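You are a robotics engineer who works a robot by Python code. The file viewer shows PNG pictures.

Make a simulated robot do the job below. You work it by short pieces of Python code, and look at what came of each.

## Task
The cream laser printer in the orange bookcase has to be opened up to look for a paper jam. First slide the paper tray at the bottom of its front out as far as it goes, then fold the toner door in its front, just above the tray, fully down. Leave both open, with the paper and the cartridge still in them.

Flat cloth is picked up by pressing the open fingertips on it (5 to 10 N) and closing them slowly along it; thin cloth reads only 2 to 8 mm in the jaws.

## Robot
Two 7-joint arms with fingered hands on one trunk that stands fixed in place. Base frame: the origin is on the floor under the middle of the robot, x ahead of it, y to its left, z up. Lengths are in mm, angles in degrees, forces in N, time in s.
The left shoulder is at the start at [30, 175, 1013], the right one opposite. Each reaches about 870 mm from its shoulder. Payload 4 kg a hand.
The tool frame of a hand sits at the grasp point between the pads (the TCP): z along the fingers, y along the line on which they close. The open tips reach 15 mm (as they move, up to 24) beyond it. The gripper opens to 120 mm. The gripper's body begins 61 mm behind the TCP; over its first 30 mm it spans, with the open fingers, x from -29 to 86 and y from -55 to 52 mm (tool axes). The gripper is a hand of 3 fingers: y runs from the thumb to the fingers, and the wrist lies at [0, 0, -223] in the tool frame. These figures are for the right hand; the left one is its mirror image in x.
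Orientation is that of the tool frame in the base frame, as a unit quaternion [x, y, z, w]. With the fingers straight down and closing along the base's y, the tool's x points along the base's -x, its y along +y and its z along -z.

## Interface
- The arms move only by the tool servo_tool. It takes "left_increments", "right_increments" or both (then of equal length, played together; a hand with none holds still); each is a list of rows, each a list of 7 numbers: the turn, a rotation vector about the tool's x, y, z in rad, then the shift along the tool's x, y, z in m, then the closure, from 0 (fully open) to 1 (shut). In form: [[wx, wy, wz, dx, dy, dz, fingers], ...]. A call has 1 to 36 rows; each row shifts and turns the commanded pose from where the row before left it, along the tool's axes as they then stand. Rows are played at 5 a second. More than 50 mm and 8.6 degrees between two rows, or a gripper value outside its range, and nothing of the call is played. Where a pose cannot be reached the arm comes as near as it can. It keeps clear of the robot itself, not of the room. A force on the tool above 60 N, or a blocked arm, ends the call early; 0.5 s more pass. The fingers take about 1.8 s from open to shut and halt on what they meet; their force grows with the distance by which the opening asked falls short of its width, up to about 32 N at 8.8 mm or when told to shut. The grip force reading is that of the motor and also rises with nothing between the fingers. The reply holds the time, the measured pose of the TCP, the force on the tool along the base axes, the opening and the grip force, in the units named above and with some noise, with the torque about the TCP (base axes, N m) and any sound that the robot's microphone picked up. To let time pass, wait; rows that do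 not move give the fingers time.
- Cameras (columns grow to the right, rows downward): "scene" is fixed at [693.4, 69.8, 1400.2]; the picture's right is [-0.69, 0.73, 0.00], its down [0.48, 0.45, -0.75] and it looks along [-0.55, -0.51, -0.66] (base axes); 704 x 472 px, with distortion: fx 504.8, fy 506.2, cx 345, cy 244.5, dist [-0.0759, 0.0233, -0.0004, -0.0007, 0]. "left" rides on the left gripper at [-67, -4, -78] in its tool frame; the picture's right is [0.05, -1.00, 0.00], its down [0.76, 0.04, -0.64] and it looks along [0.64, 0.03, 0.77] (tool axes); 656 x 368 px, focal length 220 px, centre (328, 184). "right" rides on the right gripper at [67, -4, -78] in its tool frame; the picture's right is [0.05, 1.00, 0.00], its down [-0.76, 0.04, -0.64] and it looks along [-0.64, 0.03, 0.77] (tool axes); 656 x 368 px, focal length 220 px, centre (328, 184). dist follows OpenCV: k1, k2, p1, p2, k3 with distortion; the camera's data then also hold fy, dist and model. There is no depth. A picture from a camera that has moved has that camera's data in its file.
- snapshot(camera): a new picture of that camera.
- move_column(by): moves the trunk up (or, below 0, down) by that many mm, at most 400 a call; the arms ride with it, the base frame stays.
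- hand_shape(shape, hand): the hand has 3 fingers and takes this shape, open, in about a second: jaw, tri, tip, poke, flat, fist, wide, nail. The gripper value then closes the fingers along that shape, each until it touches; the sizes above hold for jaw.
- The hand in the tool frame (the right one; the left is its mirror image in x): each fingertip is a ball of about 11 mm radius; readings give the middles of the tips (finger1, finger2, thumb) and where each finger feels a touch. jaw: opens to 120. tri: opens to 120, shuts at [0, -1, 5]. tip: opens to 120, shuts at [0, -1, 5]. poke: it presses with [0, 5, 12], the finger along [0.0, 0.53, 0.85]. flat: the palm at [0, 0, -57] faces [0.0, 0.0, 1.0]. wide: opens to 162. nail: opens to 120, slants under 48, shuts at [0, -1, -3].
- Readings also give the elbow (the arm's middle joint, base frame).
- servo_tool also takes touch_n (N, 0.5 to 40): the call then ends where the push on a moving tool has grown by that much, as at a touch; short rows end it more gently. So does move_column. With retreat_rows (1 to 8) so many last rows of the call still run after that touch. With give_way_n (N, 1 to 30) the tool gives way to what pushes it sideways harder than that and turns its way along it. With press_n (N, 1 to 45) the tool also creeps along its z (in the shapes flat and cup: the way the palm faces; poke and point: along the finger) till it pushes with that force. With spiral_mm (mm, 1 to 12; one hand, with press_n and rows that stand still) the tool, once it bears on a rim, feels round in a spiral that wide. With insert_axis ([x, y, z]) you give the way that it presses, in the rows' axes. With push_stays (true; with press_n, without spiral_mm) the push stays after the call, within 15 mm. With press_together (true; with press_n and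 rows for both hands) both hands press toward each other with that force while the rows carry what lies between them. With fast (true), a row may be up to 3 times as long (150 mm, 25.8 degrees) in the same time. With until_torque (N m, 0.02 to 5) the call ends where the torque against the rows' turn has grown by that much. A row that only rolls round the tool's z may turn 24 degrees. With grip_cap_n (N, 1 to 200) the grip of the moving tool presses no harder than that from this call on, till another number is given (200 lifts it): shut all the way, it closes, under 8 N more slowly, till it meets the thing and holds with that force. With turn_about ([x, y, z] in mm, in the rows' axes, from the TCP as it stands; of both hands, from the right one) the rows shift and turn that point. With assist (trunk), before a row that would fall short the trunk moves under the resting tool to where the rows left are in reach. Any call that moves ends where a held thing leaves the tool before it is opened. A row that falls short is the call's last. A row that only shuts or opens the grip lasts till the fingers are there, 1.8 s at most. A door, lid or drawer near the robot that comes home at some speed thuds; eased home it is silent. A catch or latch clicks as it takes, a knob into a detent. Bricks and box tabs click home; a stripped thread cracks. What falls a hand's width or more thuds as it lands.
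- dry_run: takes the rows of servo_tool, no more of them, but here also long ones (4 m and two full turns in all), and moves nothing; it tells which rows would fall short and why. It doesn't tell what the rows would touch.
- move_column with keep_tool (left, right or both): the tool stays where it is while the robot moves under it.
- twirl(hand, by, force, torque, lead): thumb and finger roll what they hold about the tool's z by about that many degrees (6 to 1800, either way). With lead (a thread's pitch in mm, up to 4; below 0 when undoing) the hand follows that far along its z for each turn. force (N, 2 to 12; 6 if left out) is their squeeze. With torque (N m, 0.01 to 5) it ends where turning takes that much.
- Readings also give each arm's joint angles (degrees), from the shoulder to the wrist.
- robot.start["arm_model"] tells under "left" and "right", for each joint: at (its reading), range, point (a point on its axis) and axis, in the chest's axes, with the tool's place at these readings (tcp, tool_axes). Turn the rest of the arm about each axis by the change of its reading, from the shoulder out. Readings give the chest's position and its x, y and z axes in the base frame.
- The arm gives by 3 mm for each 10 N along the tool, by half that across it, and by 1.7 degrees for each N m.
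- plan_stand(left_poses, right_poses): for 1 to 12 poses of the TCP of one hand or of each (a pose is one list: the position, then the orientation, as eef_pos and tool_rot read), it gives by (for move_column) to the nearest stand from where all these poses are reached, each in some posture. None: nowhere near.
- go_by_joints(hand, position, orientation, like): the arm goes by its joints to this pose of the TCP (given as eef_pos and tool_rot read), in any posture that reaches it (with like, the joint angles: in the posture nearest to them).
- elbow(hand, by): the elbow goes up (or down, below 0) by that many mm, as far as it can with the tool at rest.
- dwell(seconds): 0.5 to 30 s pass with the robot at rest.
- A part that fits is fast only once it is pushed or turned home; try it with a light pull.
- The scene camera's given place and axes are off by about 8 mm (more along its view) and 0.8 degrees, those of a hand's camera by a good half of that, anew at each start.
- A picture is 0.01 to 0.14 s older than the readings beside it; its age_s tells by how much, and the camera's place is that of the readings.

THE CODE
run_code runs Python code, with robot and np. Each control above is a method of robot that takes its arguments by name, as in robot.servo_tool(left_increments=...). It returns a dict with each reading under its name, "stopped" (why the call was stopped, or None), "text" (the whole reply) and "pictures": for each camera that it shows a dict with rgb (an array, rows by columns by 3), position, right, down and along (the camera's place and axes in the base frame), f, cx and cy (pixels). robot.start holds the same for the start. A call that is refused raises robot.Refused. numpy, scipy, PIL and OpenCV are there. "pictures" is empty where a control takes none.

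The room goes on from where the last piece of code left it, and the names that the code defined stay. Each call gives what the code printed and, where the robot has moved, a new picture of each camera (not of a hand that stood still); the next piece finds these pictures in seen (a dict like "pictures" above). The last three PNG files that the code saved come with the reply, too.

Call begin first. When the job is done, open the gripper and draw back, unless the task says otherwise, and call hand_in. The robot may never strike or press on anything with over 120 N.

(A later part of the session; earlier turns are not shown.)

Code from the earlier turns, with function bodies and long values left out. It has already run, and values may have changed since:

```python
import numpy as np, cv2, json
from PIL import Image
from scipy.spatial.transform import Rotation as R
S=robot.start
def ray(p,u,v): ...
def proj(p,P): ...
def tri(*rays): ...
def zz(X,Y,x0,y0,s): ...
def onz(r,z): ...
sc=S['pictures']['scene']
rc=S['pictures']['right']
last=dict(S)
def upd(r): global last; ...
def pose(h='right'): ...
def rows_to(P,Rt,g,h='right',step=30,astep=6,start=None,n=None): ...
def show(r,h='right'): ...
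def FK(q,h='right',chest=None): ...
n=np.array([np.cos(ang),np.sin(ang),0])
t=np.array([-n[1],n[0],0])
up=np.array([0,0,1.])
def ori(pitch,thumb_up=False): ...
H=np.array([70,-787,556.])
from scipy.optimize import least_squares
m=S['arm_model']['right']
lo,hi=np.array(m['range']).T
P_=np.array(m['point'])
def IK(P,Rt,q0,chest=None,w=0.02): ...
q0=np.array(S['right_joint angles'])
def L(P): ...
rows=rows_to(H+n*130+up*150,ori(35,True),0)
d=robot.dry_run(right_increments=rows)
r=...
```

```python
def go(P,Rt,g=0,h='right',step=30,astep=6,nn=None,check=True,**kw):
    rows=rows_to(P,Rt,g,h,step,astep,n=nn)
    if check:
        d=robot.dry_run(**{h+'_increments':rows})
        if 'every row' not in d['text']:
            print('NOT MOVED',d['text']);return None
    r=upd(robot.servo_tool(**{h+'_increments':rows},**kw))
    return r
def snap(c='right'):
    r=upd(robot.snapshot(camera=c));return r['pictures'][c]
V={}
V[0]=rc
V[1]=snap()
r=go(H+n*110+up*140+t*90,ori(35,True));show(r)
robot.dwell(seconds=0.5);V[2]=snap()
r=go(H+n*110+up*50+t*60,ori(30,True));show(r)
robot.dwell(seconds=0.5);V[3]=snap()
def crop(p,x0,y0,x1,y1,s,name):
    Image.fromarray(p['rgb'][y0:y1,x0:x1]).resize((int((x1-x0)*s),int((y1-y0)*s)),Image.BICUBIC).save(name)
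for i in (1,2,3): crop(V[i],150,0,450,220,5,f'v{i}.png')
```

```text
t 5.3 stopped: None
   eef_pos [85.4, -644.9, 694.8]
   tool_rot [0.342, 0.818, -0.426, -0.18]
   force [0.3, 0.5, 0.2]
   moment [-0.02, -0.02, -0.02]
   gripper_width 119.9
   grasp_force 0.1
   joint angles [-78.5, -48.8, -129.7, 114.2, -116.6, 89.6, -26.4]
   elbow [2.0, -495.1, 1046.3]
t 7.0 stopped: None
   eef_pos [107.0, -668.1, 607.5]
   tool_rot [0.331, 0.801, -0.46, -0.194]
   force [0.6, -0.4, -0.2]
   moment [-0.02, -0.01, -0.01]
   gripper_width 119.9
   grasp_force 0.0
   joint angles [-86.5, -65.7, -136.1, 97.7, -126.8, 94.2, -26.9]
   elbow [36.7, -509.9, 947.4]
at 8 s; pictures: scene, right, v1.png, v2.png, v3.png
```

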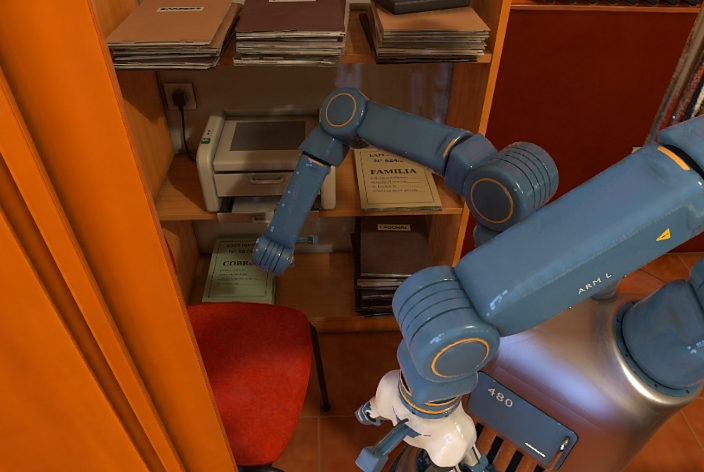

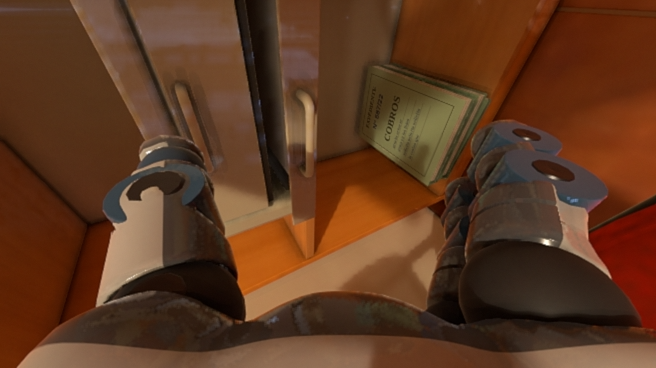

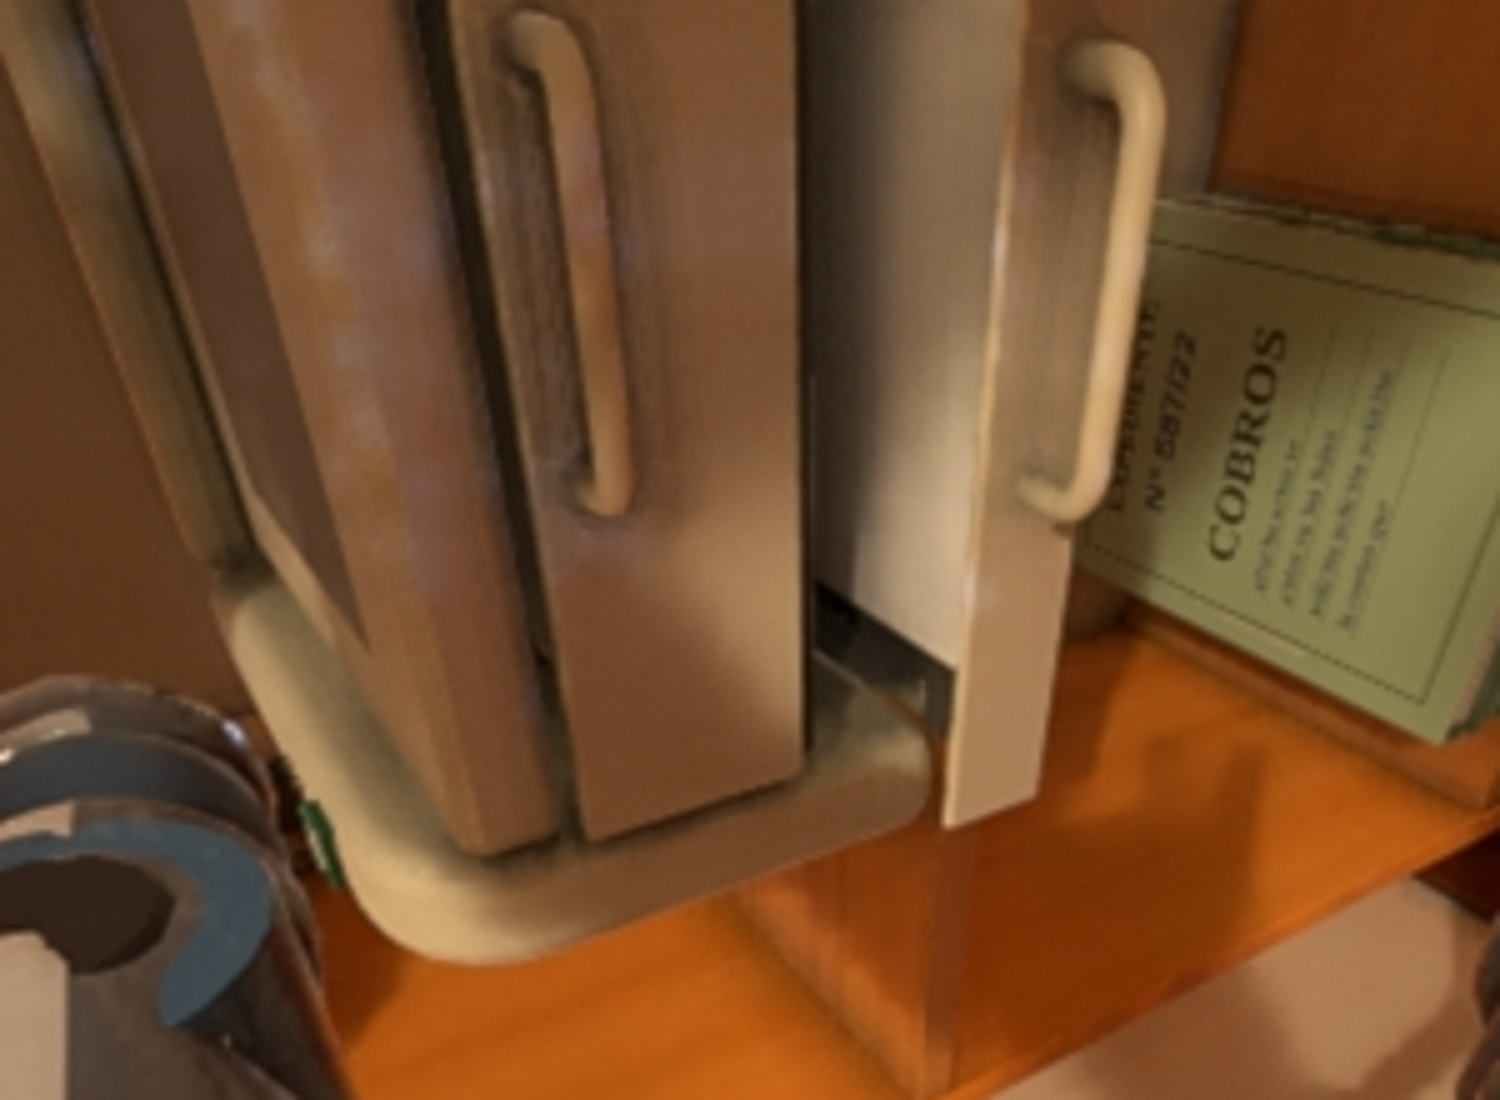

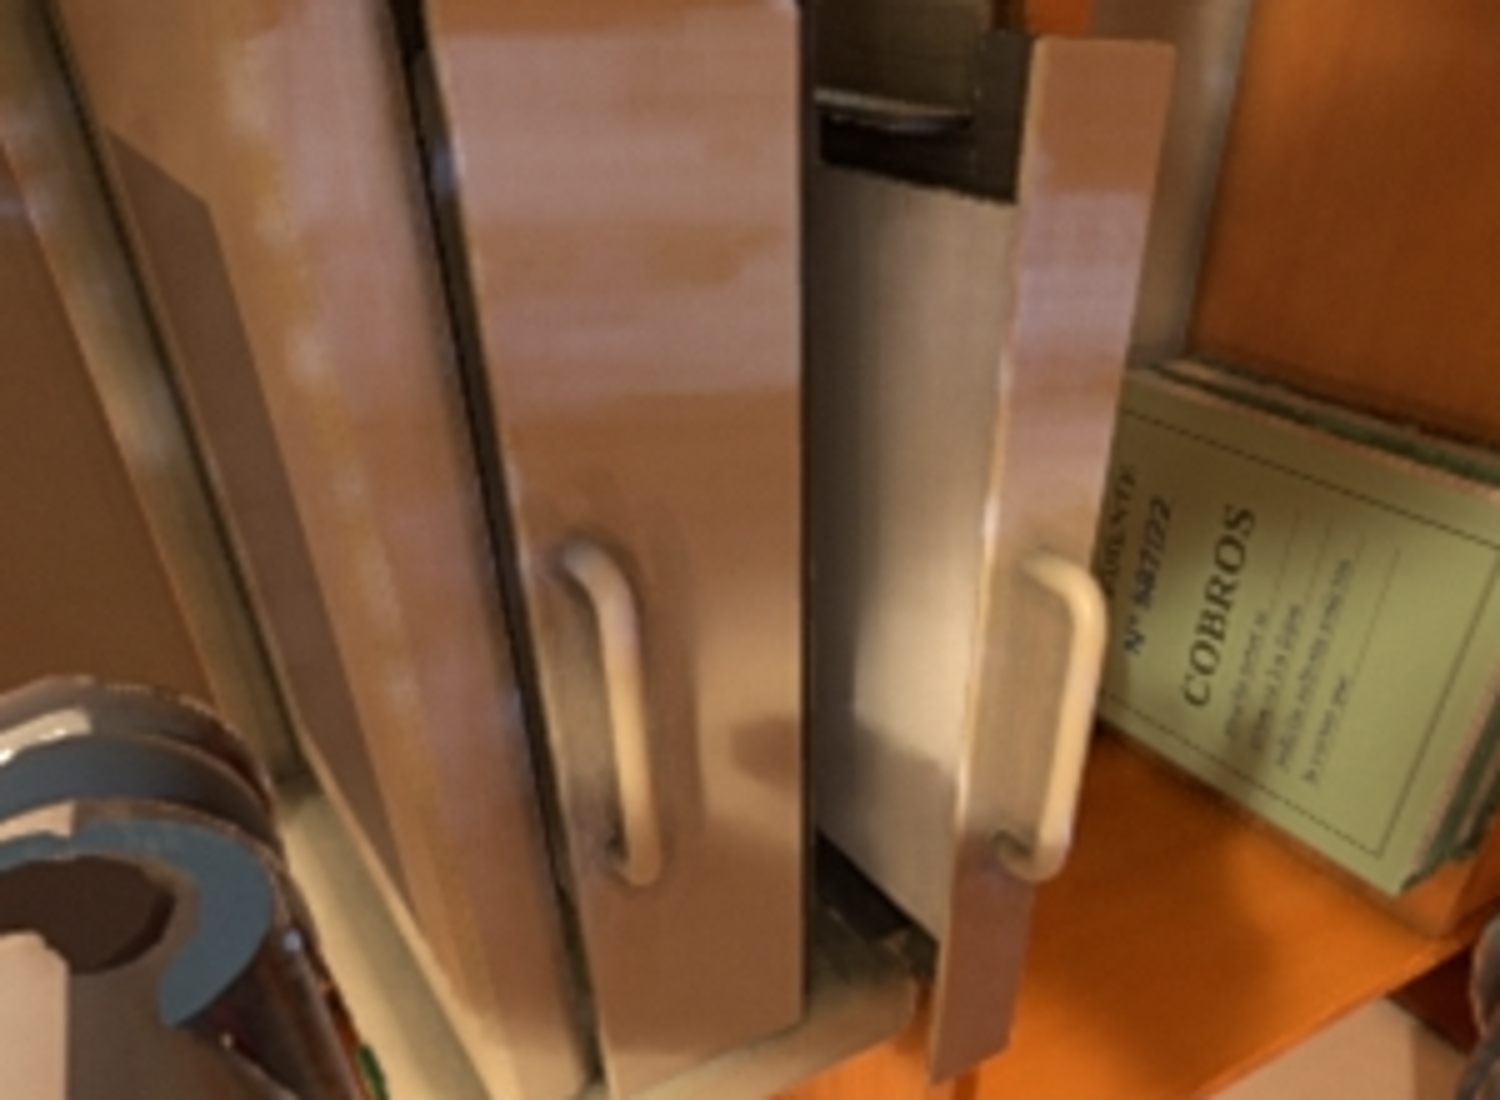

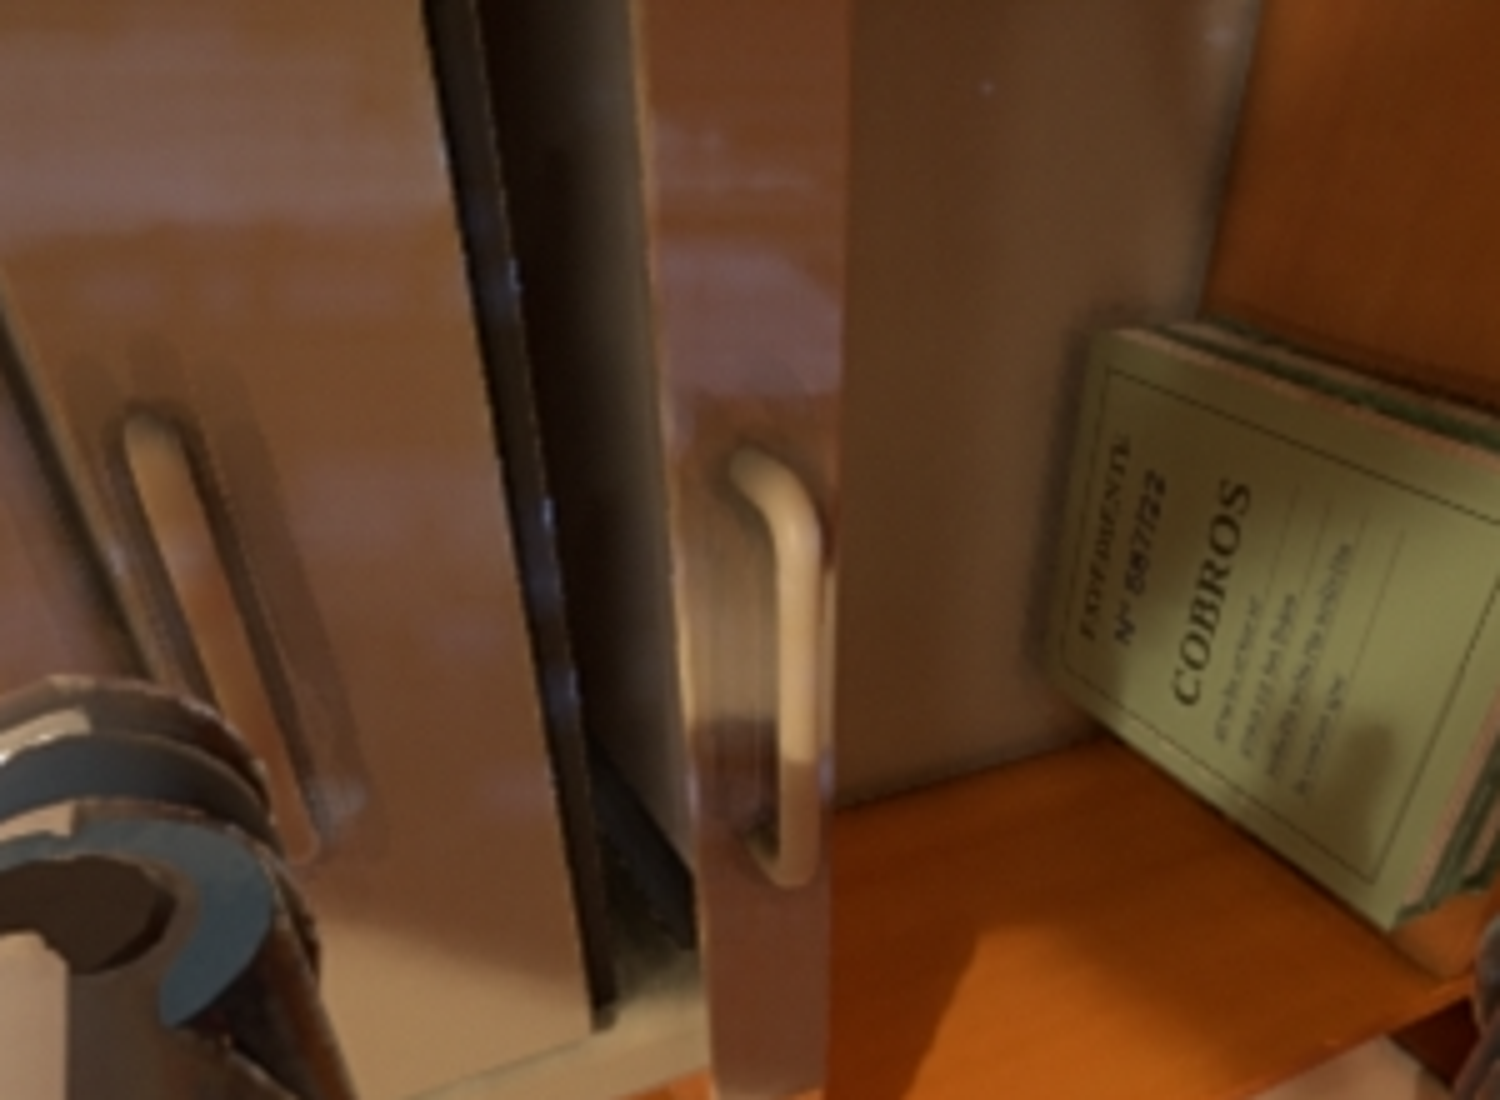

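```python
V['s']=sc
Z={0:(0,0,4.5),1:(150,0,5),2:(150,0,5),3:(150,0,5),'s':(160,80,6)}
obs={'trayTL':{0:(636,530),1:(953,828),2:(937,1082),'s':(345,800)},
'trayBL':{0:(690,495),1:(1035,797),2:(1008,1045),'s':(357,862)},
'trayTR':{2:(1042,40),'s':(953,787)},'trayBR':{2:(1173,43),'s':(953,847)},
'thL':{0:(765,347),1:(1030,487),2:(1005,845),3:(757,840),'s':(560,822)},
'thR':{0:(872,165),1:(1078,66),2:(1035,570),3:(745,468),'s':(742,818)},
'dhL':{0:(355,275),1:(585,487),2:(620,850),'s':(545,585)},
'dhR':{1:(522,38),2:(578,560),3:(145,432),'s':(730,575)},
'doorTL':{0:(236,533),1:(592,840),'s':(325,565)},
'doorBL':{1:(803,772),2:(803,1018),3:(592,1032),'s':(350,700)},
'fold':{1:(1424,703),2:(1381,857),3:(1369,884)},
'tbL':{0:(820,375),1:(1080,505),2:(1047,865),3:(793,868),'s':(568,848)},
'tbR':{0:(918,205),1:(1135,75),2:(1085,595),3:(795,515),'s':(736,845)},
'dbL':{0:(445,315),1:(608,497),2:(642,868),'s':(550,608)},
'dbR':{0:(530,75),1:(560,55),2:(612,590),'s':(728,603)},
}
def corr(p,c):
    B=np.c_[p['right'],p['down'],p['along']]
    B2=B@R.from_rotvec(np.radians(c[:3])).as_matrix()
    return {**p,'position':np.array(p['position'])+B@c[3:6],'right':B2[:,0],'down':B2[:,1],'along':B2[:,2]}
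def bundle(obs):
    names=list(obs)
    X0=np.array([tri(*[ray(V[k],*zz(*uv,*Z[k])) for k,uv in obs[nm].items()])[0] for nm in names])
    def f(x):
        ch,cs=x[:6],x[6:12];X=x[12:].reshape(-1,3)
        C={k:corr(V[k],cs if str(k).startswith('s') else ch) for k in Z}
        res=[ch[:3]/0.45,ch[3:]/4,cs[:3]/0.8,cs[3:]/8]
        for nm,P in zip(names,X):
            for k,uv in obs[nm].items(): res.append((proj(C[k],P)[0]-zz(*uv,*Z[k]))/0.8)
        return np.concatenate(res)
    s=least_squares(f,np.r_[np.zeros(12),X0.ravel()],loss='soft_l1')
    print('rms',np.sqrt(np.mean(s.fun[12:]**2)),s.x[:6],s.x[6:12])
    return s.x[:6],s.x[6:12],dict(zip(names,s.x[12:].reshape(-1,3)))
ch,cs,X=bundle(obs)
for k,P in X.items(): print(k,P,L(P))
for a,b in [('trayTL','trayTR'),('trayBL','trayBR'),('thL','thR'),('dhL','dhR')]:
    d=X[b]-X[a];print(np.degrees(np.arctan2(d[1],d[0]))-90,np.linalg.norm(d))
```

```text
rms 0.5782897592544353 [-0.7 -0.2  0.5  2.5  0.2  2.7] [-0.3  0.9  0.5  4.1  1.6 -3.3]
trayTL [ 147.5 -875.9  579.8] [  -7.  -117.7  579.8]
trayBL [ 147.4 -874.8  548.6] [  -6.3 -116.9  548.6]
trayTR [ -45.  -689.   576.4] [-13.3 150.5 576.4]
trayBR [ -48.6 -692.5  538.3] [-18.4 150.5 538.3]
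thL [  82.6 -806.7  567.6] [ -4.8 -22.9 567.6]
thR [  26.6 -750.8  567.6] [ -5.6  56.3 567.6]
dhL [  44.6 -847.3  655.8] [-60.4 -25.2 655.8]
dhR [ -13.1 -790.   655.4] [-61.4  56.1 655.4]
doorTL [ 111.7 -915.1  668.4] [ -60.  -120.5  668.4]
doorBL [ 112.7 -913.1  599.4] [ -58.  -119.9  599.4]
fold [ 173.6 -998.4  190.6] [ -74.3 -223.4  190.6]
tbL [  92.2 -793.   566.8] [ 11.7 -19.8 566.8]
tbR [  38.  -741.5  565.5] [  9.1  54.9 565.5]
dbL [  53.9 -830.8  656.8] [-42.2 -20.  656.8]
dbR [   0.3 -778.6  655.6] [-43.8  54.8 655.6]
45.85394411625907 268.2884959283879
47.074551923056134 267.9236929168136
45.04898917775418 79.21561464528257
45.22398991883742 81.29522129894663
at 8 s; pictures: none, as the robot has not moved
```

```python
def W(a,b,z): return np.array([*(H+n*a+t*b)[:2],z])
TB=W(11,17,566.5)
ang=np.radians(45.3)
n=np.array([np.cos(ang),np.sin(ang),0]);t=np.array([-n[1],n[0],0])
H=TB.copy()
print(H,{k:L(P) for k,P in X.items()})
for pitch in (10,15,20):
    Rt=ori(pitch,True)
    rows=rows_to(H,Rt,0.6)+rows_to(H+n*200,Rt,0.6,start=(H,Rt))
    print(pitch,robot.dry_run(right_increments=rows)['text'])
```

```text
[  65.9 -767.2  566.5] {'trayTL': array([ -19.9, -134.4,  579.8]), 'trayBL': array([ -19.2, -133.7,  548.6]), 'trayTR': array([-22.5, 133.8, 576.4]), 'trayBR': array([-27.5, 133.9, 538.3]), 'thL': array([-16.4, -39.7, 567.6]), 'thR': array([-16. ,  39.5, 567.6]), 'dhL': array([-72. , -41.2, 655.8]), 'dhR': array([-71.9,  40.1, 655.4]), 'doorTL': array([ -72.9, -136.5,  668.4]), 'doorBL': array([ -70.9, -135.9,  599.4]), 'fold': array([ -88.7, -239.2,  190.6]), 'tbL': array([  0.1, -36.8, 566.8]), 'tbR': array([ -1.4,  37.9, 565.5]), 'dbL': array([-53.7, -36.2, 656.8]), 'dbR': array([-54.3,  38.6, 655.6])}
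10 right hand would fall short: row 11 (row 11: joint 2, 3 at its end (1 is at the shoulder); short by 20.0 mm and 0.0 degrees; another posture of the arm reaches the last pose; with assist the robot looks for a place from which the rows are in reach)
right fingertips at the last pose, as now bent (base frame): [[201.0, -610.0, 495.0], [223.0, -631.0, 495.0], [195.0, -636.0, 637.0]]
15 every row is in reach
right fingertips at the last pose, as now bent (base frame): [[206.0, -605.0, 497.0], [227.0, -626.0, 497.0], [191.0, -640.0, 635.0]]
20 every row is in reach
right fingertips at the last pose, as now bent (base frame): [[210.0, -601.0, 498.0], [231.0, -622.0, 498.0], [187.0, -644.0, 633.0]]
at 8 s; pictures: scene
```

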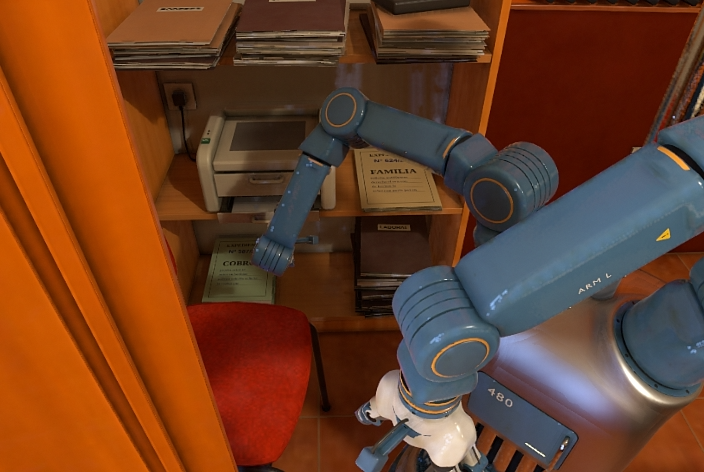

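```python
r=upd(robot.move_column(by=-8));print(r['chest position'],r['trunk travel left (down, up)'])
Rg=ori(18,True)
r=go(H+n*45+up*5,Rg,0.65,step=20);show(r);print(r['right_fingertips'],r['chest position'])
robot.dwell(seconds=0.8);V[4]=snap()
def overlay(p,pts,x0,y0,x1,y1,s,name,c=None):
    im=np.array(Image.fromarray(p['rgb'][y0:y1,x0:x1]).resize((int((x1-x0)*s),int((y1-y0)*s)),Image.BICUBIC))
    pc=corr(p,c if c is not None else ch)
    for P in pts:
        u,v=proj(pc,P)[0]
        cv2.circle(im,(int((u-x0+.5)*s),int((v-y0+.5)*s)),4,(0,255,0),1)
    Image.fromarray(im).save(name)
def tips(h='right'):
    p,Rt=pose(h);return p+Rt.apply(last[h+'_fingertips'])
overlay(V[4],list(X.values())+list(tips()),170,0,490,280,4,'a.png')
```

```text
[-0.1, -0.2, 940.6] [-2.0, 538.0]
t 9.5 stopped: None
   eef_pos [96.5, -736.6, 571.1]
   tool_rot [0.31, 0.746, -0.545, -0.226]
   force [0.2, -0.5, -0.3]
   moment [0.0, 0.01, 0.0]
   gripper_width 61.1
   grasp_force 2.4
   joint angles [-93.2, -76.2, -143.9, 73.8, -135.0, 92.7, -32.1]
   elbow [69.7, -501.7, 877.5]
[[14.8, 41.3, 4.7], [-14.4, 41.1, 5.0], [-0.1, -43.5, 2.9]] [-0.1, -0.2, 940.6]
at 10 s; pictures: scene, right, left, a.png
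```

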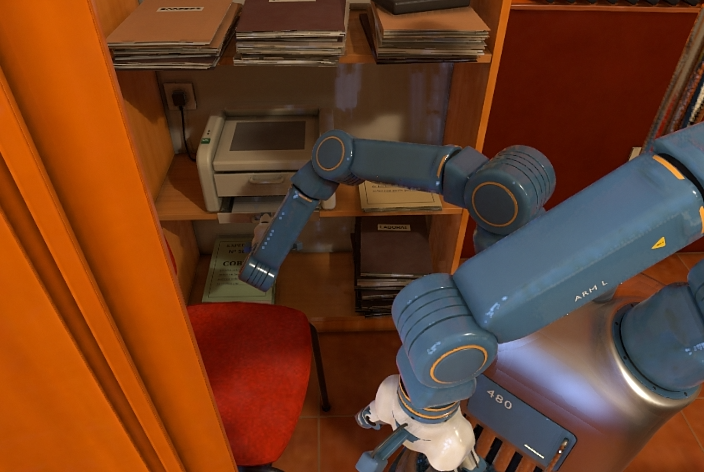

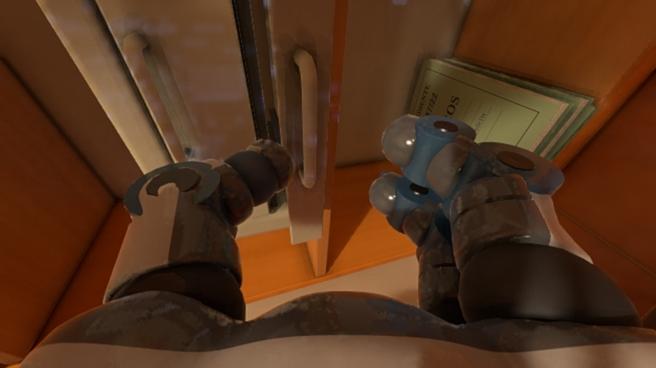

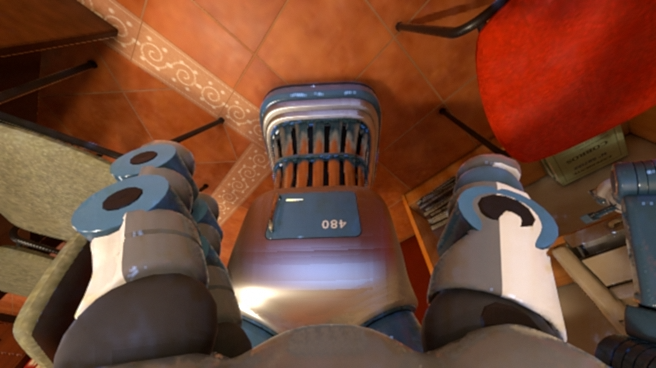

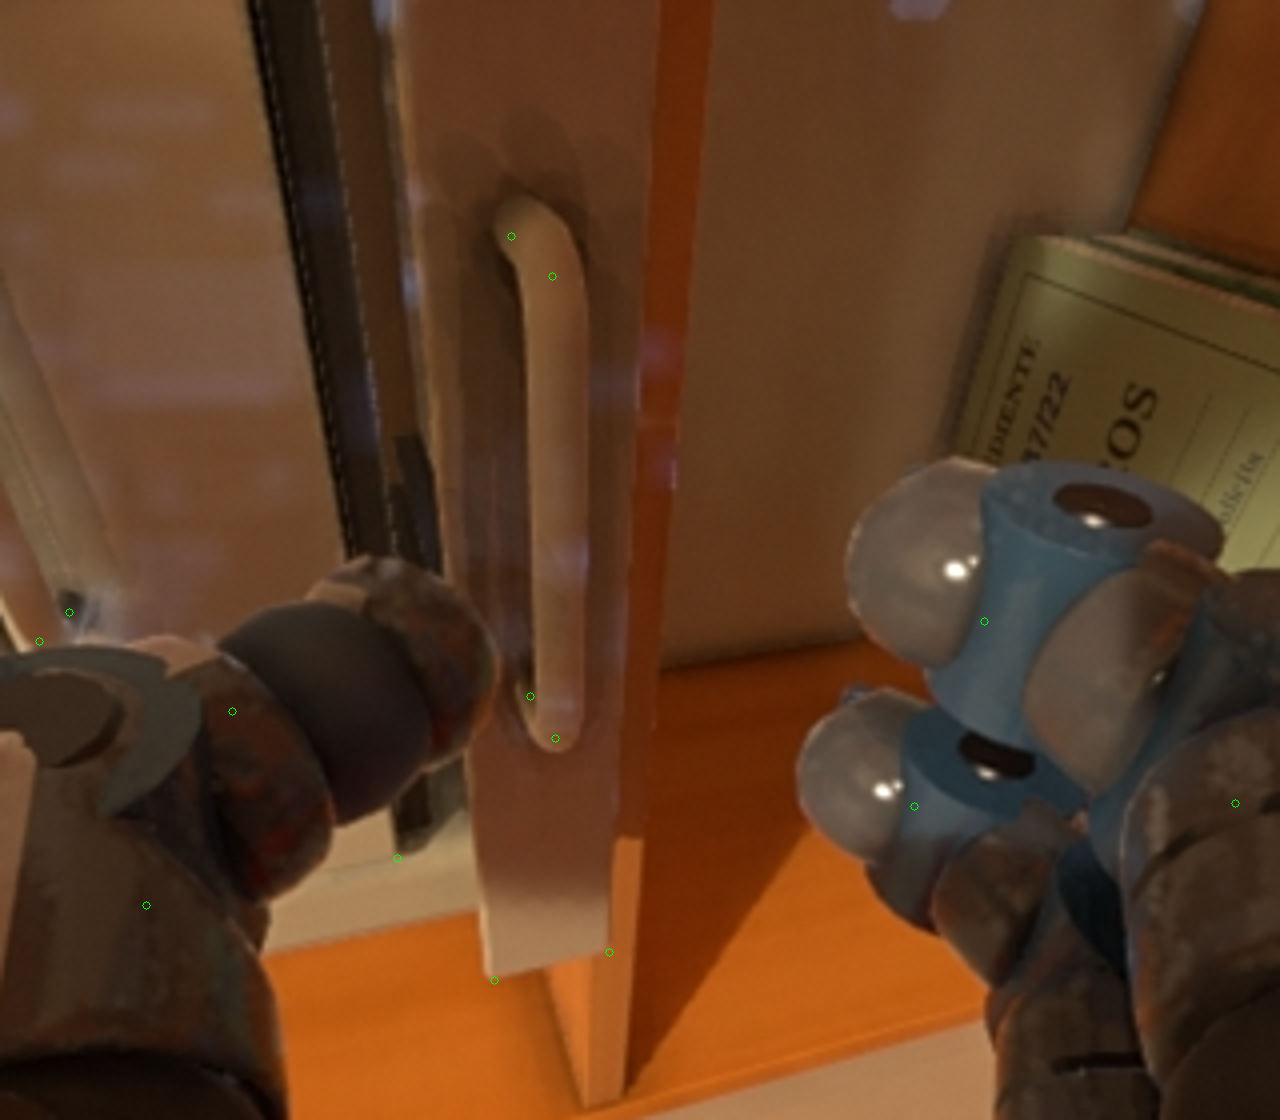

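```python
r=upd(robot.dwell(seconds=0.5));print(r['text'])
V[4]=snap()
overlay(V[4],list(X.values())+list(tips()),170,0,490,280,4,'a.png')
for P in tips():
    pc=corr(V[4],ch);print(proj(pc,P), 219.7*11/((P-pc['position'])@pc['along'])*4)
```

```text
time: 10.8
left_eef_pos: [445.9, -42.2, 856.2]
left_tool_rot: [-0.001, 1.0, 0.0, 0.0]
left_force: [-0.1, 0.4, -0.1]
left_mean force: [0.27, 0.32, -0.42]
left_moment: [0.01, -0.01, 0.02]
left_gripper_width: 120.0
left_grasp_force: 0.0
left_shape: jaw
left_fingertips: [[-15.5, 71.0, 4.8], [14.6, 70.1, 5.3], [0.2, -72.1, 3.1]]
left_joint angles: [-43.0, 39.7, -16.8, 94.2, -8.1, 57.5, 123.9]
left_elbow: [213.5, 107.7, 1213.7]
right_eef_pos: [96.4, -736.8, 570.7]
right_tool_rot: [0.31, 0.746, -0.545, -0.224]
right_force: [-1.2, 0.0, 1.2]
right_mean force: [0.17, 0.38, 0.05]
right_moment: [0.01, 0.01, -0.04]
right_gripper_width: 41.8
right_grasp_force: 0.0
right_shape: jaw
right_fingertips: [[15.6, 31.2, 5.0], [-15.2, 30.5, 4.3], [-0.4, -32.3, 2.8]]
right_joint angles: [-93.2, -76.2, -143.9, 73.8, -135.0, 92.6, -32.1]
right_elbow: [70.3, -503.7, 876.6]
trunk travel left (down, up): [-2.0, 538.0]
chest position: [0.0, -0.3, 940.6]
chest axes: [[1.0, 0.0, -0.0003], [0.0, 1.0, 0.0001], [0.0003, -0.0001, 1.0]]
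[[393.7 152. ]] 100.2705165613441
[[378.6 202.3]] 83.37216121214213
[[252.7 178.4]] 93.75018224345139
at 11 s; pictures: scene, a.png
```

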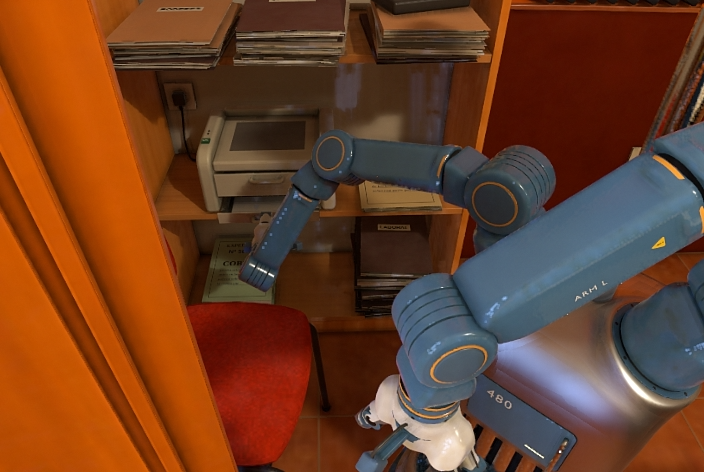

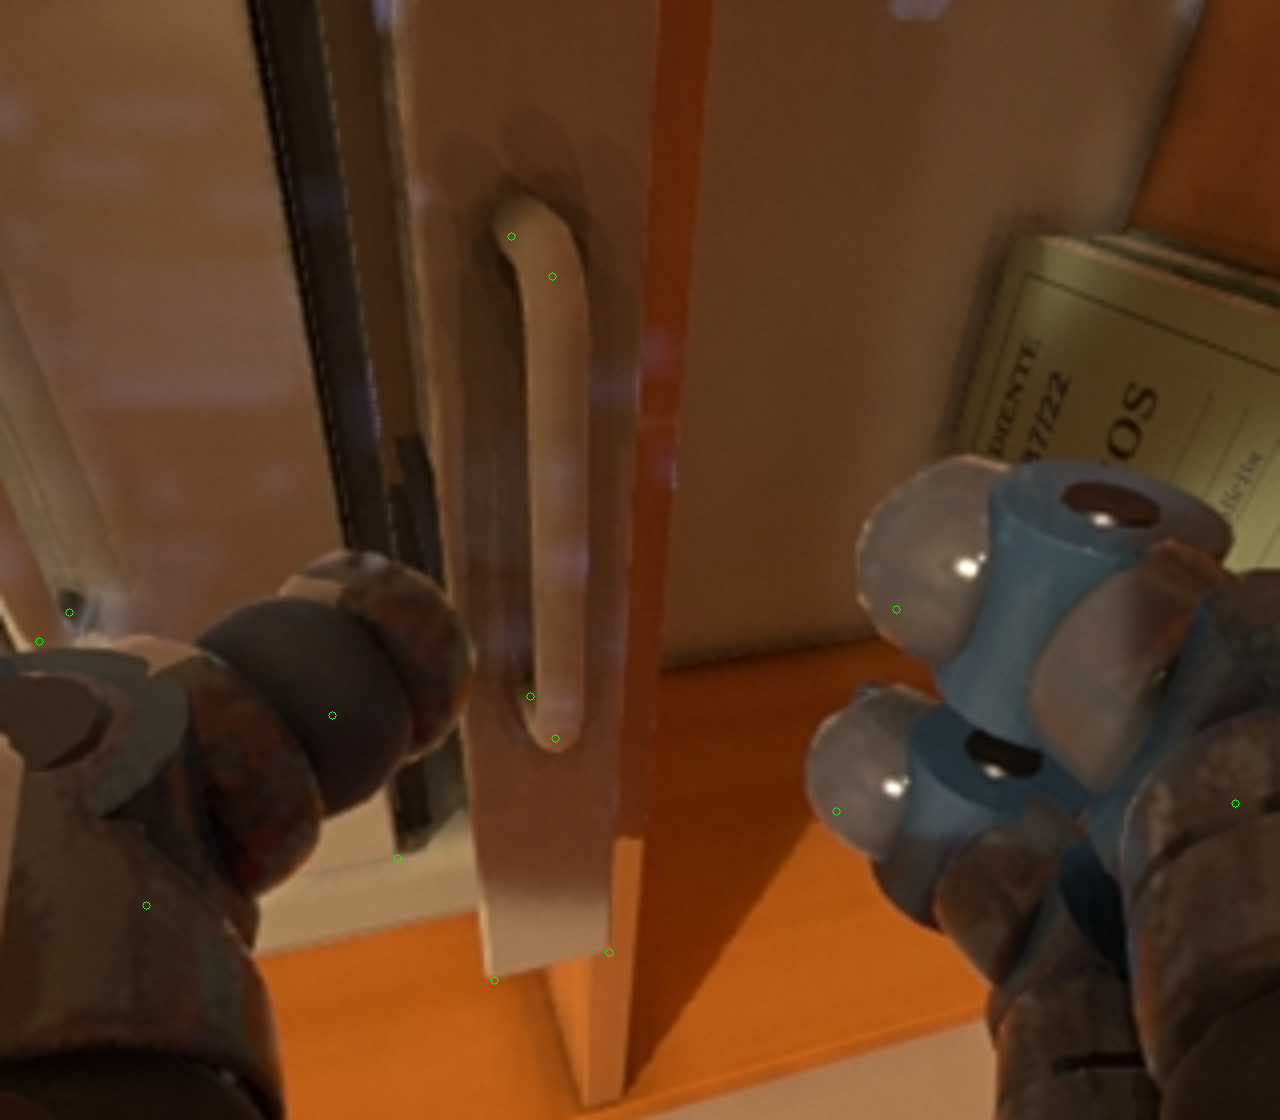

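```python
Z[4]=(170,0,4)
for k,uv in {'trayTL':(492,976),'trayBL':(607,950),'thR':(520,228),'thL':(533,695),'tbL':(556,732),'tbR':(555,272),'doorBL':(395,853)}.items(): obs[k][4]=uv
T4=tips()
known=[(4,T4[0],(960,562)),(4,T4[1],(893,772)),(4,T4[2],(378,655))]
def bundle(obs,known):
    names=list(obs)
    X0=np.array([tri(*[ray(V[k],*zz(*uv,*Z[k])) for k,uv in obs[nm].items()])[0] for nm in names])
    def f(x):
        ch,cs=x[:6],x[6:12];X=x[12:].reshape(-1,3)
        C={k:corr(V[k],cs if str(k).startswith('s') else ch) for k in Z}
        res=[ch[:3]/0.5,ch[3:]/5,cs[:3]/0.8,cs[3:]/8]
        for nm,P in zip(names,X):
            for k,uv in obs[nm].items(): res.append((proj(C[k],P)[0]-zz(*uv,*Z[k]))/0.8)
        for k,P,uv in known: res.append((proj(C[k],P)[0]-zz(*uv,*Z[k]))/2)
        return np.concatenate(res)
    s=least_squares(f,np.r_[np.zeros(12),X0.ravel()],loss='soft_l1')
    print('rms',np.sqrt(np.mean(s.fun[12:]**2)),s.x[:6],s.x[6:12],s.fun[-6:]*2)
    return s.x[:6],s.x[6:12],dict(zip(names,s.x[12:].reshape(-1,3)))
ch,cs,X=bundle(obs,known)
for k,P in X.items(): print(k,P,L(P))
for a,b in [('trayTL','trayTR'),('trayBL','trayBR'),('thL','thR'),('dhL','dhR')]:
    d=X[b]-X[a];print(np.degrees(np.arctan2(d[1],d[0]))-90,np.linalg.norm(d))
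```

```text
rms 0.6815784161860411 [-0.6 -0.   0.6 -4.1  5.8  2.5] [-0.1  0.7  0.5  3.1  0.5 -2.4] [-2.1 -0.4 -2.8 -0.5  1.6  3.7]
trayTL [ 149.9 -877.3  586.6] [ -19.2 -137.2  586.6]
trayBL [ 150.2 -876.5  555.3] [ -18.5 -136.8  555.3]
trayTR [ -45.8 -695.5  578.5] [-27.7 129.9 578.5]
trayBR [ -46.4 -695.7  544. ] [-28.2 130.1 544. ]
thL [  85.7 -809.7  573.5] [-16.4 -44.  573.5]
thR [  28.6 -754.2  572.9] [-17.   35.6 572.9]
dhL [  47.6 -848.5  662.4] [-70.7 -44.2 662.4]
dhR [ -10.4 -792.9  661.7] [-71.9  36.2 661.7]
doorTL [ 114.2 -915.4  674.8] [ -71.4 -138.6  674.8]
doorBL [ 115.  -915.3  605.6] [ -70.8 -139.1  605.6]
fold [ 176.3 -999.3  196.9] [ -87.4 -241.7  196.9]
tbL [  95.  -796.   572.8] [ -0.  -40.9 572.8]
tbR [  40.7 -744.8  571.4] [ -1.8  33.7 571.4]
dbL [  56.7 -832.1  663.5] [-52.7 -39.2 663.5]
dbR [   3.6 -780.5  662.5] [-53.3  34.9 662.5]
47.110889241388776 267.2798498015082
47.38451599481104 267.32638986620424
45.77291936171355 79.5654743915192
46.211627341707924 80.32583329830175
at 11 s; pictures: none, as the robot has not moved
```

```python
H=W(-0.8,-4,572.3)
ang=np.radians(45.8)
n=np.array([np.cos(ang),np.sin(ang),0]);t=np.array([-n[1],n[0],0])
Rg=ori(17,True)
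r=go(H+n*25,Rg,0.72,step=10);show(r)
r=go(H+n*2,Rg,0.72,step=4,touch_n=3);show(r);print(L(pose()[0]))
r=upd(robot.dwell(seconds=0.5));print(r['right_fingertips'],[L(P) for P in tips()])
V[5]=snap()
overlay(V[5],list(X.values())+list(tips()),170,0,490,280,4,'a.png')
```

```text
t 11.7 stopped: None
   eef_pos [87.3, -751.4, 571.8]
   tool_rot [0.303, 0.747, -0.549, -0.223]
   force [0.4, 1.2, 1.0]
   moment [0.03, -0.01, 0.03]
   gripper_width 34.1
   grasp_force 0.0
   joint angles [-92.4, -76.0, -144.7, 71.9, -136.1, 90.1, -33.4]
   elbow [64.6, -501.1, 878.6]
t 13.6 stopped: None
   eef_pos [69.9, -769.1, 572.6]
   tool_rot [0.301, 0.744, -0.553, -0.225]
   force [0.5, 0.1, -0.7]
   moment [0.01, -0.01, -0.01]
   gripper_width 34.1
   grasp_force 0.1
   joint angles [-89.5, -77.1, -141.9, 69.6, -139.8, 88.9, -36.3]
   elbow [48.0, -502.3, 867.0]
[  2.2  -0.2 572.6]
[[15.3, 27.2, 4.8], [-15.4, 26.7, 5.3], [0.0, -28.5, 3.3]] [array([  5.4,  15.2, 545.1]), array([  4.8, -15.5, 545.4]), array([ -9.1,  -0.3, 598.8])]
at 14 s; pictures: scene, right, a.png
```

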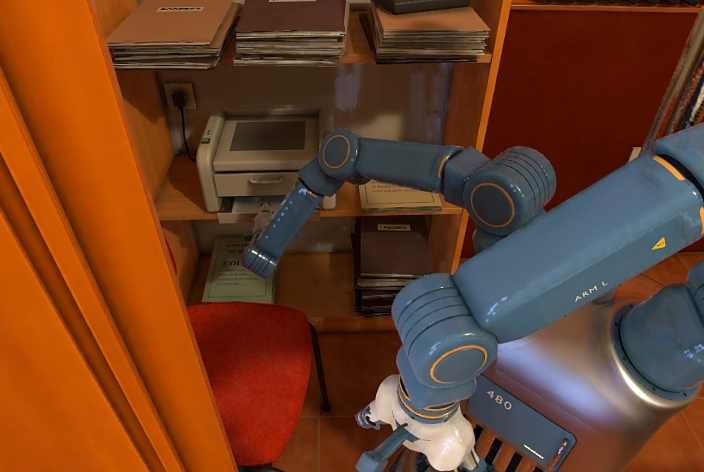

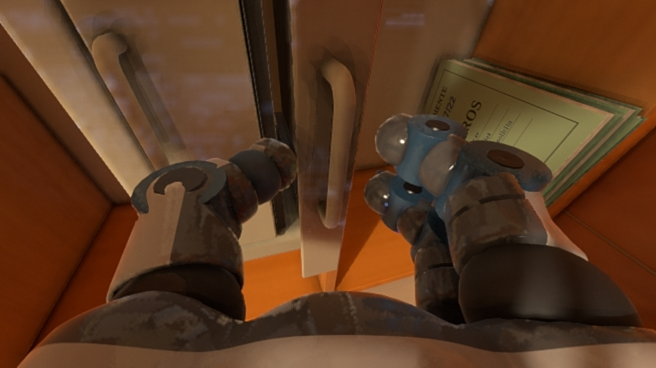

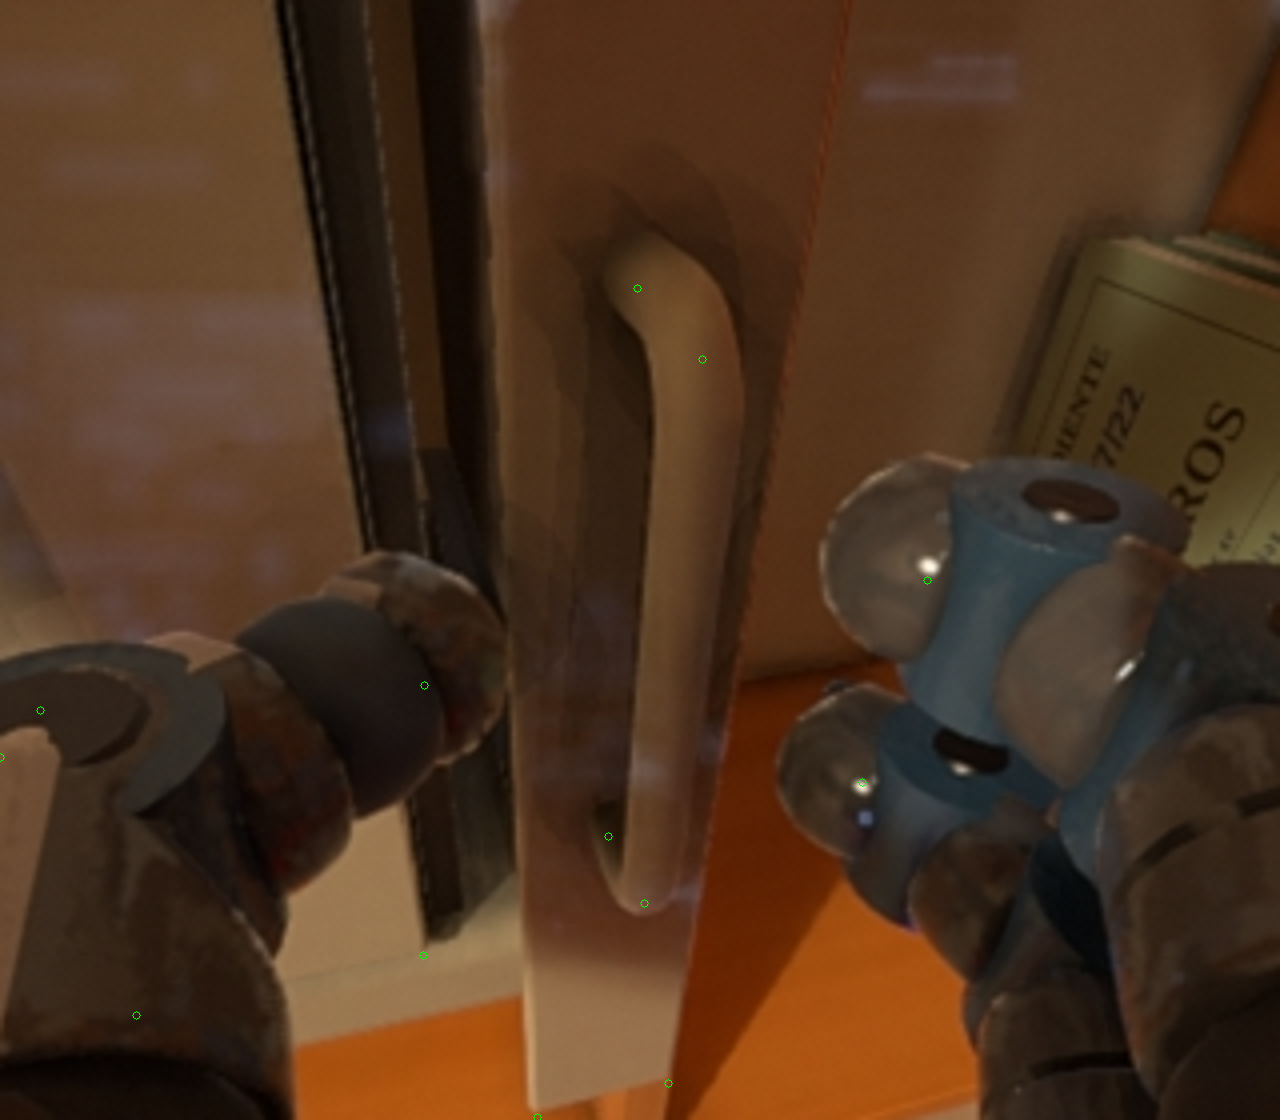

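```python
def hold(g,k=3,**kw):
    return upd(robot.servo_tool(right_increments=[[0,0,0,0,0,0,float(g)]]*k,**kw))
def rt(r):
    print('\n'.join(l for l in r['text'].split('\n') if not l.startswith(('left','chest','trunk'))))
    f=np.array(r.get('right_mean force',r['right_force']));print('  L',L(r['right_eef_pos']),'F(n,t,z)',np.array([f@n,f@t,f[2]]))
r=hold(0.85,3);rt(r)
r=hold(1.0,5,grip_cap_n=8);rt(r)
print([L(P) for P in tips()])
```

```text
time: 15.6
right_eef_pos: [70.0, -769.1, 572.5]
right_tool_rot: [0.301, 0.744, -0.553, -0.225]
right_force: [-0.3, 0.1, 0.5]
right_mean force: [-0.08, -0.16, 0.04]
right_moment: [0.0, -0.03, -0.02]
right_gripper_width: 18.5
right_grasp_force: 0.0
right_shape: jaw
right_fingertips: [[15.0, 18.7, 3.8], [-16.0, 18.9, 4.3], [-0.4, -19.7, 2.7]]
right_joint angles: [-89.5, -77.1, -141.9, 69.6, -139.8, 88.9, -36.3]
right_elbow: [48.0, -502.3, 867.0]
right joints allow a turn about the tool's z of: [210.0, -130.0]
  L [  2.3  -0.3 572.5] F(n,t,z) [-0.2 -0.1  0. ]
time: 17.6
right_eef_pos: [69.0, -770.6, 573.8]
right_tool_rot: [0.301, 0.742, -0.555, -0.225]
right_force: [-1.5, -1.1, 2.3]
right_mean force: [-0.26, -0.34, 1.27]
right_moment: [-0.12, 0.16, 0.02]
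right_gripper_width: 12.1
right_grasp_force: 8.5
right_shape: jaw
right_fingertips: [[15.4, 15.2, 4.1], [-15.3, 15.0, 3.9], [-0.3, -18.2, 3.0]]
right_touch: [[15.4, 7.5, 2.9], [-14.7, 6.4, 3.1], [0.0, -17.7, 17.0]]
right_joint angles: [-89.6, -77.2, -142.1, 69.4, -140.0, 89.1, -36.2]
right_elbow: [51.4, -502.5, 867.0]
right joints allow a turn about the tool's z of: [210.0, -130.0]
  L [  0.5  -0.6 573.8] F(n,t,z) [-0.4 -0.1  1.3]
[array([  0.9,  14.8, 558.1]), array([  1. , -15.9, 558.3]), array([ -7.5,  -0.9, 590.4])]
at 18 s; pictures: scene, right
```

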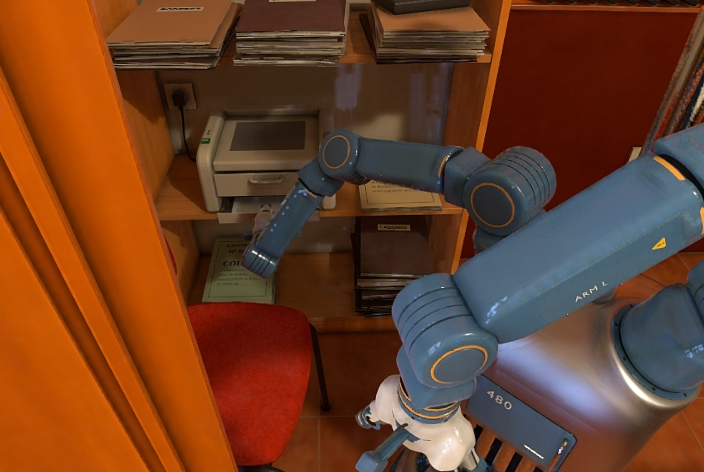

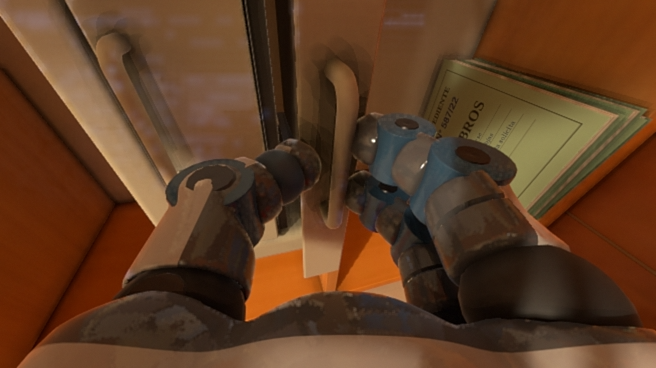

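```python
r=hold(0.85,2)
r=go(W(3.0,0,570.5),Rg,0.85,nn=2);rt(r)
r=hold(1.0,5,grip_cap_n=8);rt(r)
print([L(P) for P in tips()])
```

```text
time: 19.2
right_eef_pos: [69.9, -770.4, 572.3]
right_tool_rot: [0.301, 0.744, -0.553, -0.224]
right_force: [0.2, 0.1, -0.4]
right_moment: [0.02, 0.03, 0.0]
right_gripper_width: 19.1
right_grasp_force: 0.1
right_shape: jaw
right_fingertips: [[15.4, 19.7, 4.5], [-15.1, 18.2, 4.9], [-0.3, -21.2, 2.3]]
right_joint angles: [-89.7, -77.2, -141.9, 69.2, -139.8, 88.7, -36.5]
right_elbow: [51.0, -504.9, 872.6]
right joints allow a turn about the tool's z of: [210.0, -130.0]
  L [  1.3  -1.1 572.3] F(n,t,z) [ 0.2 -0.1 -0.4]
time: 20.8
right_eef_pos: [69.0, -770.3, 572.6]
right_tool_rot: [0.302, 0.742, -0.555, -0.224]
right_force: [0.2, -0.9, 4.0]
right_mean force: [-0.14, -0.22, 1.28]
right_moment: [-0.17, 0.15, 0.02]
right_gripper_width: 10.8
right_grasp_force: 7.5
right_shape: jaw
right_fingertips: [[15.1, 14.4, 4.7], [-14.8, 14.7, 4.8], [-0.1, -17.5, 2.9]]
right_touch: [[15.0, 6.0, 3.0], [-15.3, 6.7, 1.5], [0.9, -18.3, 17.4]]
right_joint angles: [-89.7, -77.3, -141.9, 69.0, -139.9, 88.8, -36.5]
right_elbow: [51.0, -504.9, 872.6]
right joints allow a turn about the tool's z of: [210.0, -130.0]
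  L [  0.7  -0.4 572.6] F(n,t,z) [-0.3 -0.1  1.3]
[array([  0.3,  14.7, 557.4]), array([  0.3, -15.2, 557.2]), array([ -7. ,  -0.5, 588.6])]
at 21 s; pictures: scene
```

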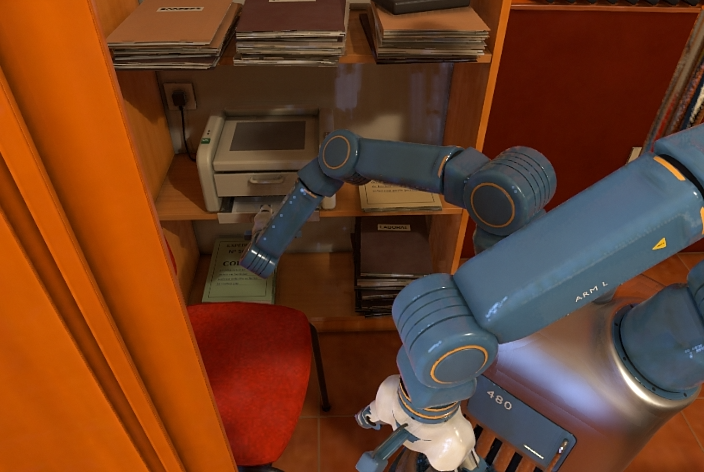

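```python
r=hold(0.85,2);print(L(pose()[0]))
d=Rg.inv().apply(n*3-up*1.5)/1000
r=upd(robot.servo_tool(right_increments=[[0,0,0,*map(float,d),0.85],[0,0,0,0,0,0,.85],[0,0,0,0,0,0,.85]]));rt(r)
r=hold(1.0,5,grip_cap_n=8);rt(r)
print([L(P) for P in tips()])
V[6]=snap();crop(V[6],220,20,460,280,4,'a.png')
```

```text
[  1.6  -1.3 571.9]
time: 22.5
right_eef_pos: [72.1, -767.5, 570.1]
right_tool_rot: [0.303, 0.745, -0.55, -0.224]
right_force: [0.0, -0.2, 0.2]
right_mean force: [-0.15, 0.02, 0.09]
right_moment: [0.04, 0.01, -0.01]
right_gripper_width: 18.7
right_grasp_force: 0.0
right_shape: jaw
right_fingertips: [[14.8, 19.7, 4.4], [-15.2, 18.6, 4.2], [1.0, -22.1, 4.1]]
right_joint angles: [-89.7, -77.4, -141.8, 69.5, -139.7, 88.9, -36.2]
right_elbow: [50.8, -499.9, 869.8]
right joints allow a turn about the tool's z of: [210.0, -130.0]
  L [  4.9  -0.7 570.1] F(n,t,z) [-0.1  0.1  0.1]
time: 24.3
right_eef_pos: [71.4, -767.5, 570.4]
right_tool_rot: [0.303, 0.745, -0.55, -0.224]
right_force: [-1.9, -1.3, 1.8]
right_mean force: [-0.41, -0.49, 0.8]
right_moment: [-0.03, 0.0, -0.03]
right_gripper_width: 2.6
right_grasp_force: 8.4
right_shape: jaw
right_fingertips: [[15.4, 11.1, 8.4], [-15.1, 11.5, 8.4], [-0.6, -13.6, 4.8]]
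right_touch: [[15.1, 3.0, 5.8], [-14.9, 3.7, 4.3], [-0.1, -6.2, 3.6]]
right_joint angles: [-89.7, -77.3, -141.8, 69.4, -139.7, 88.9, -36.3]
right_elbow: [52.5, -504.8, 872.0]
right joints allow a turn about the tool's z of: [210.0, -130.0]
  L [  4.4  -0.2 570.4] F(n,t,z) [-0.6 -0.   0.8]
[array([ -0.3,  15.3, 557.3]), array([ -0.3, -15.2, 556.9]), array([ -4.2,  -0.8, 582. ])]
at 24 s; pictures: scene, right, a.png
```

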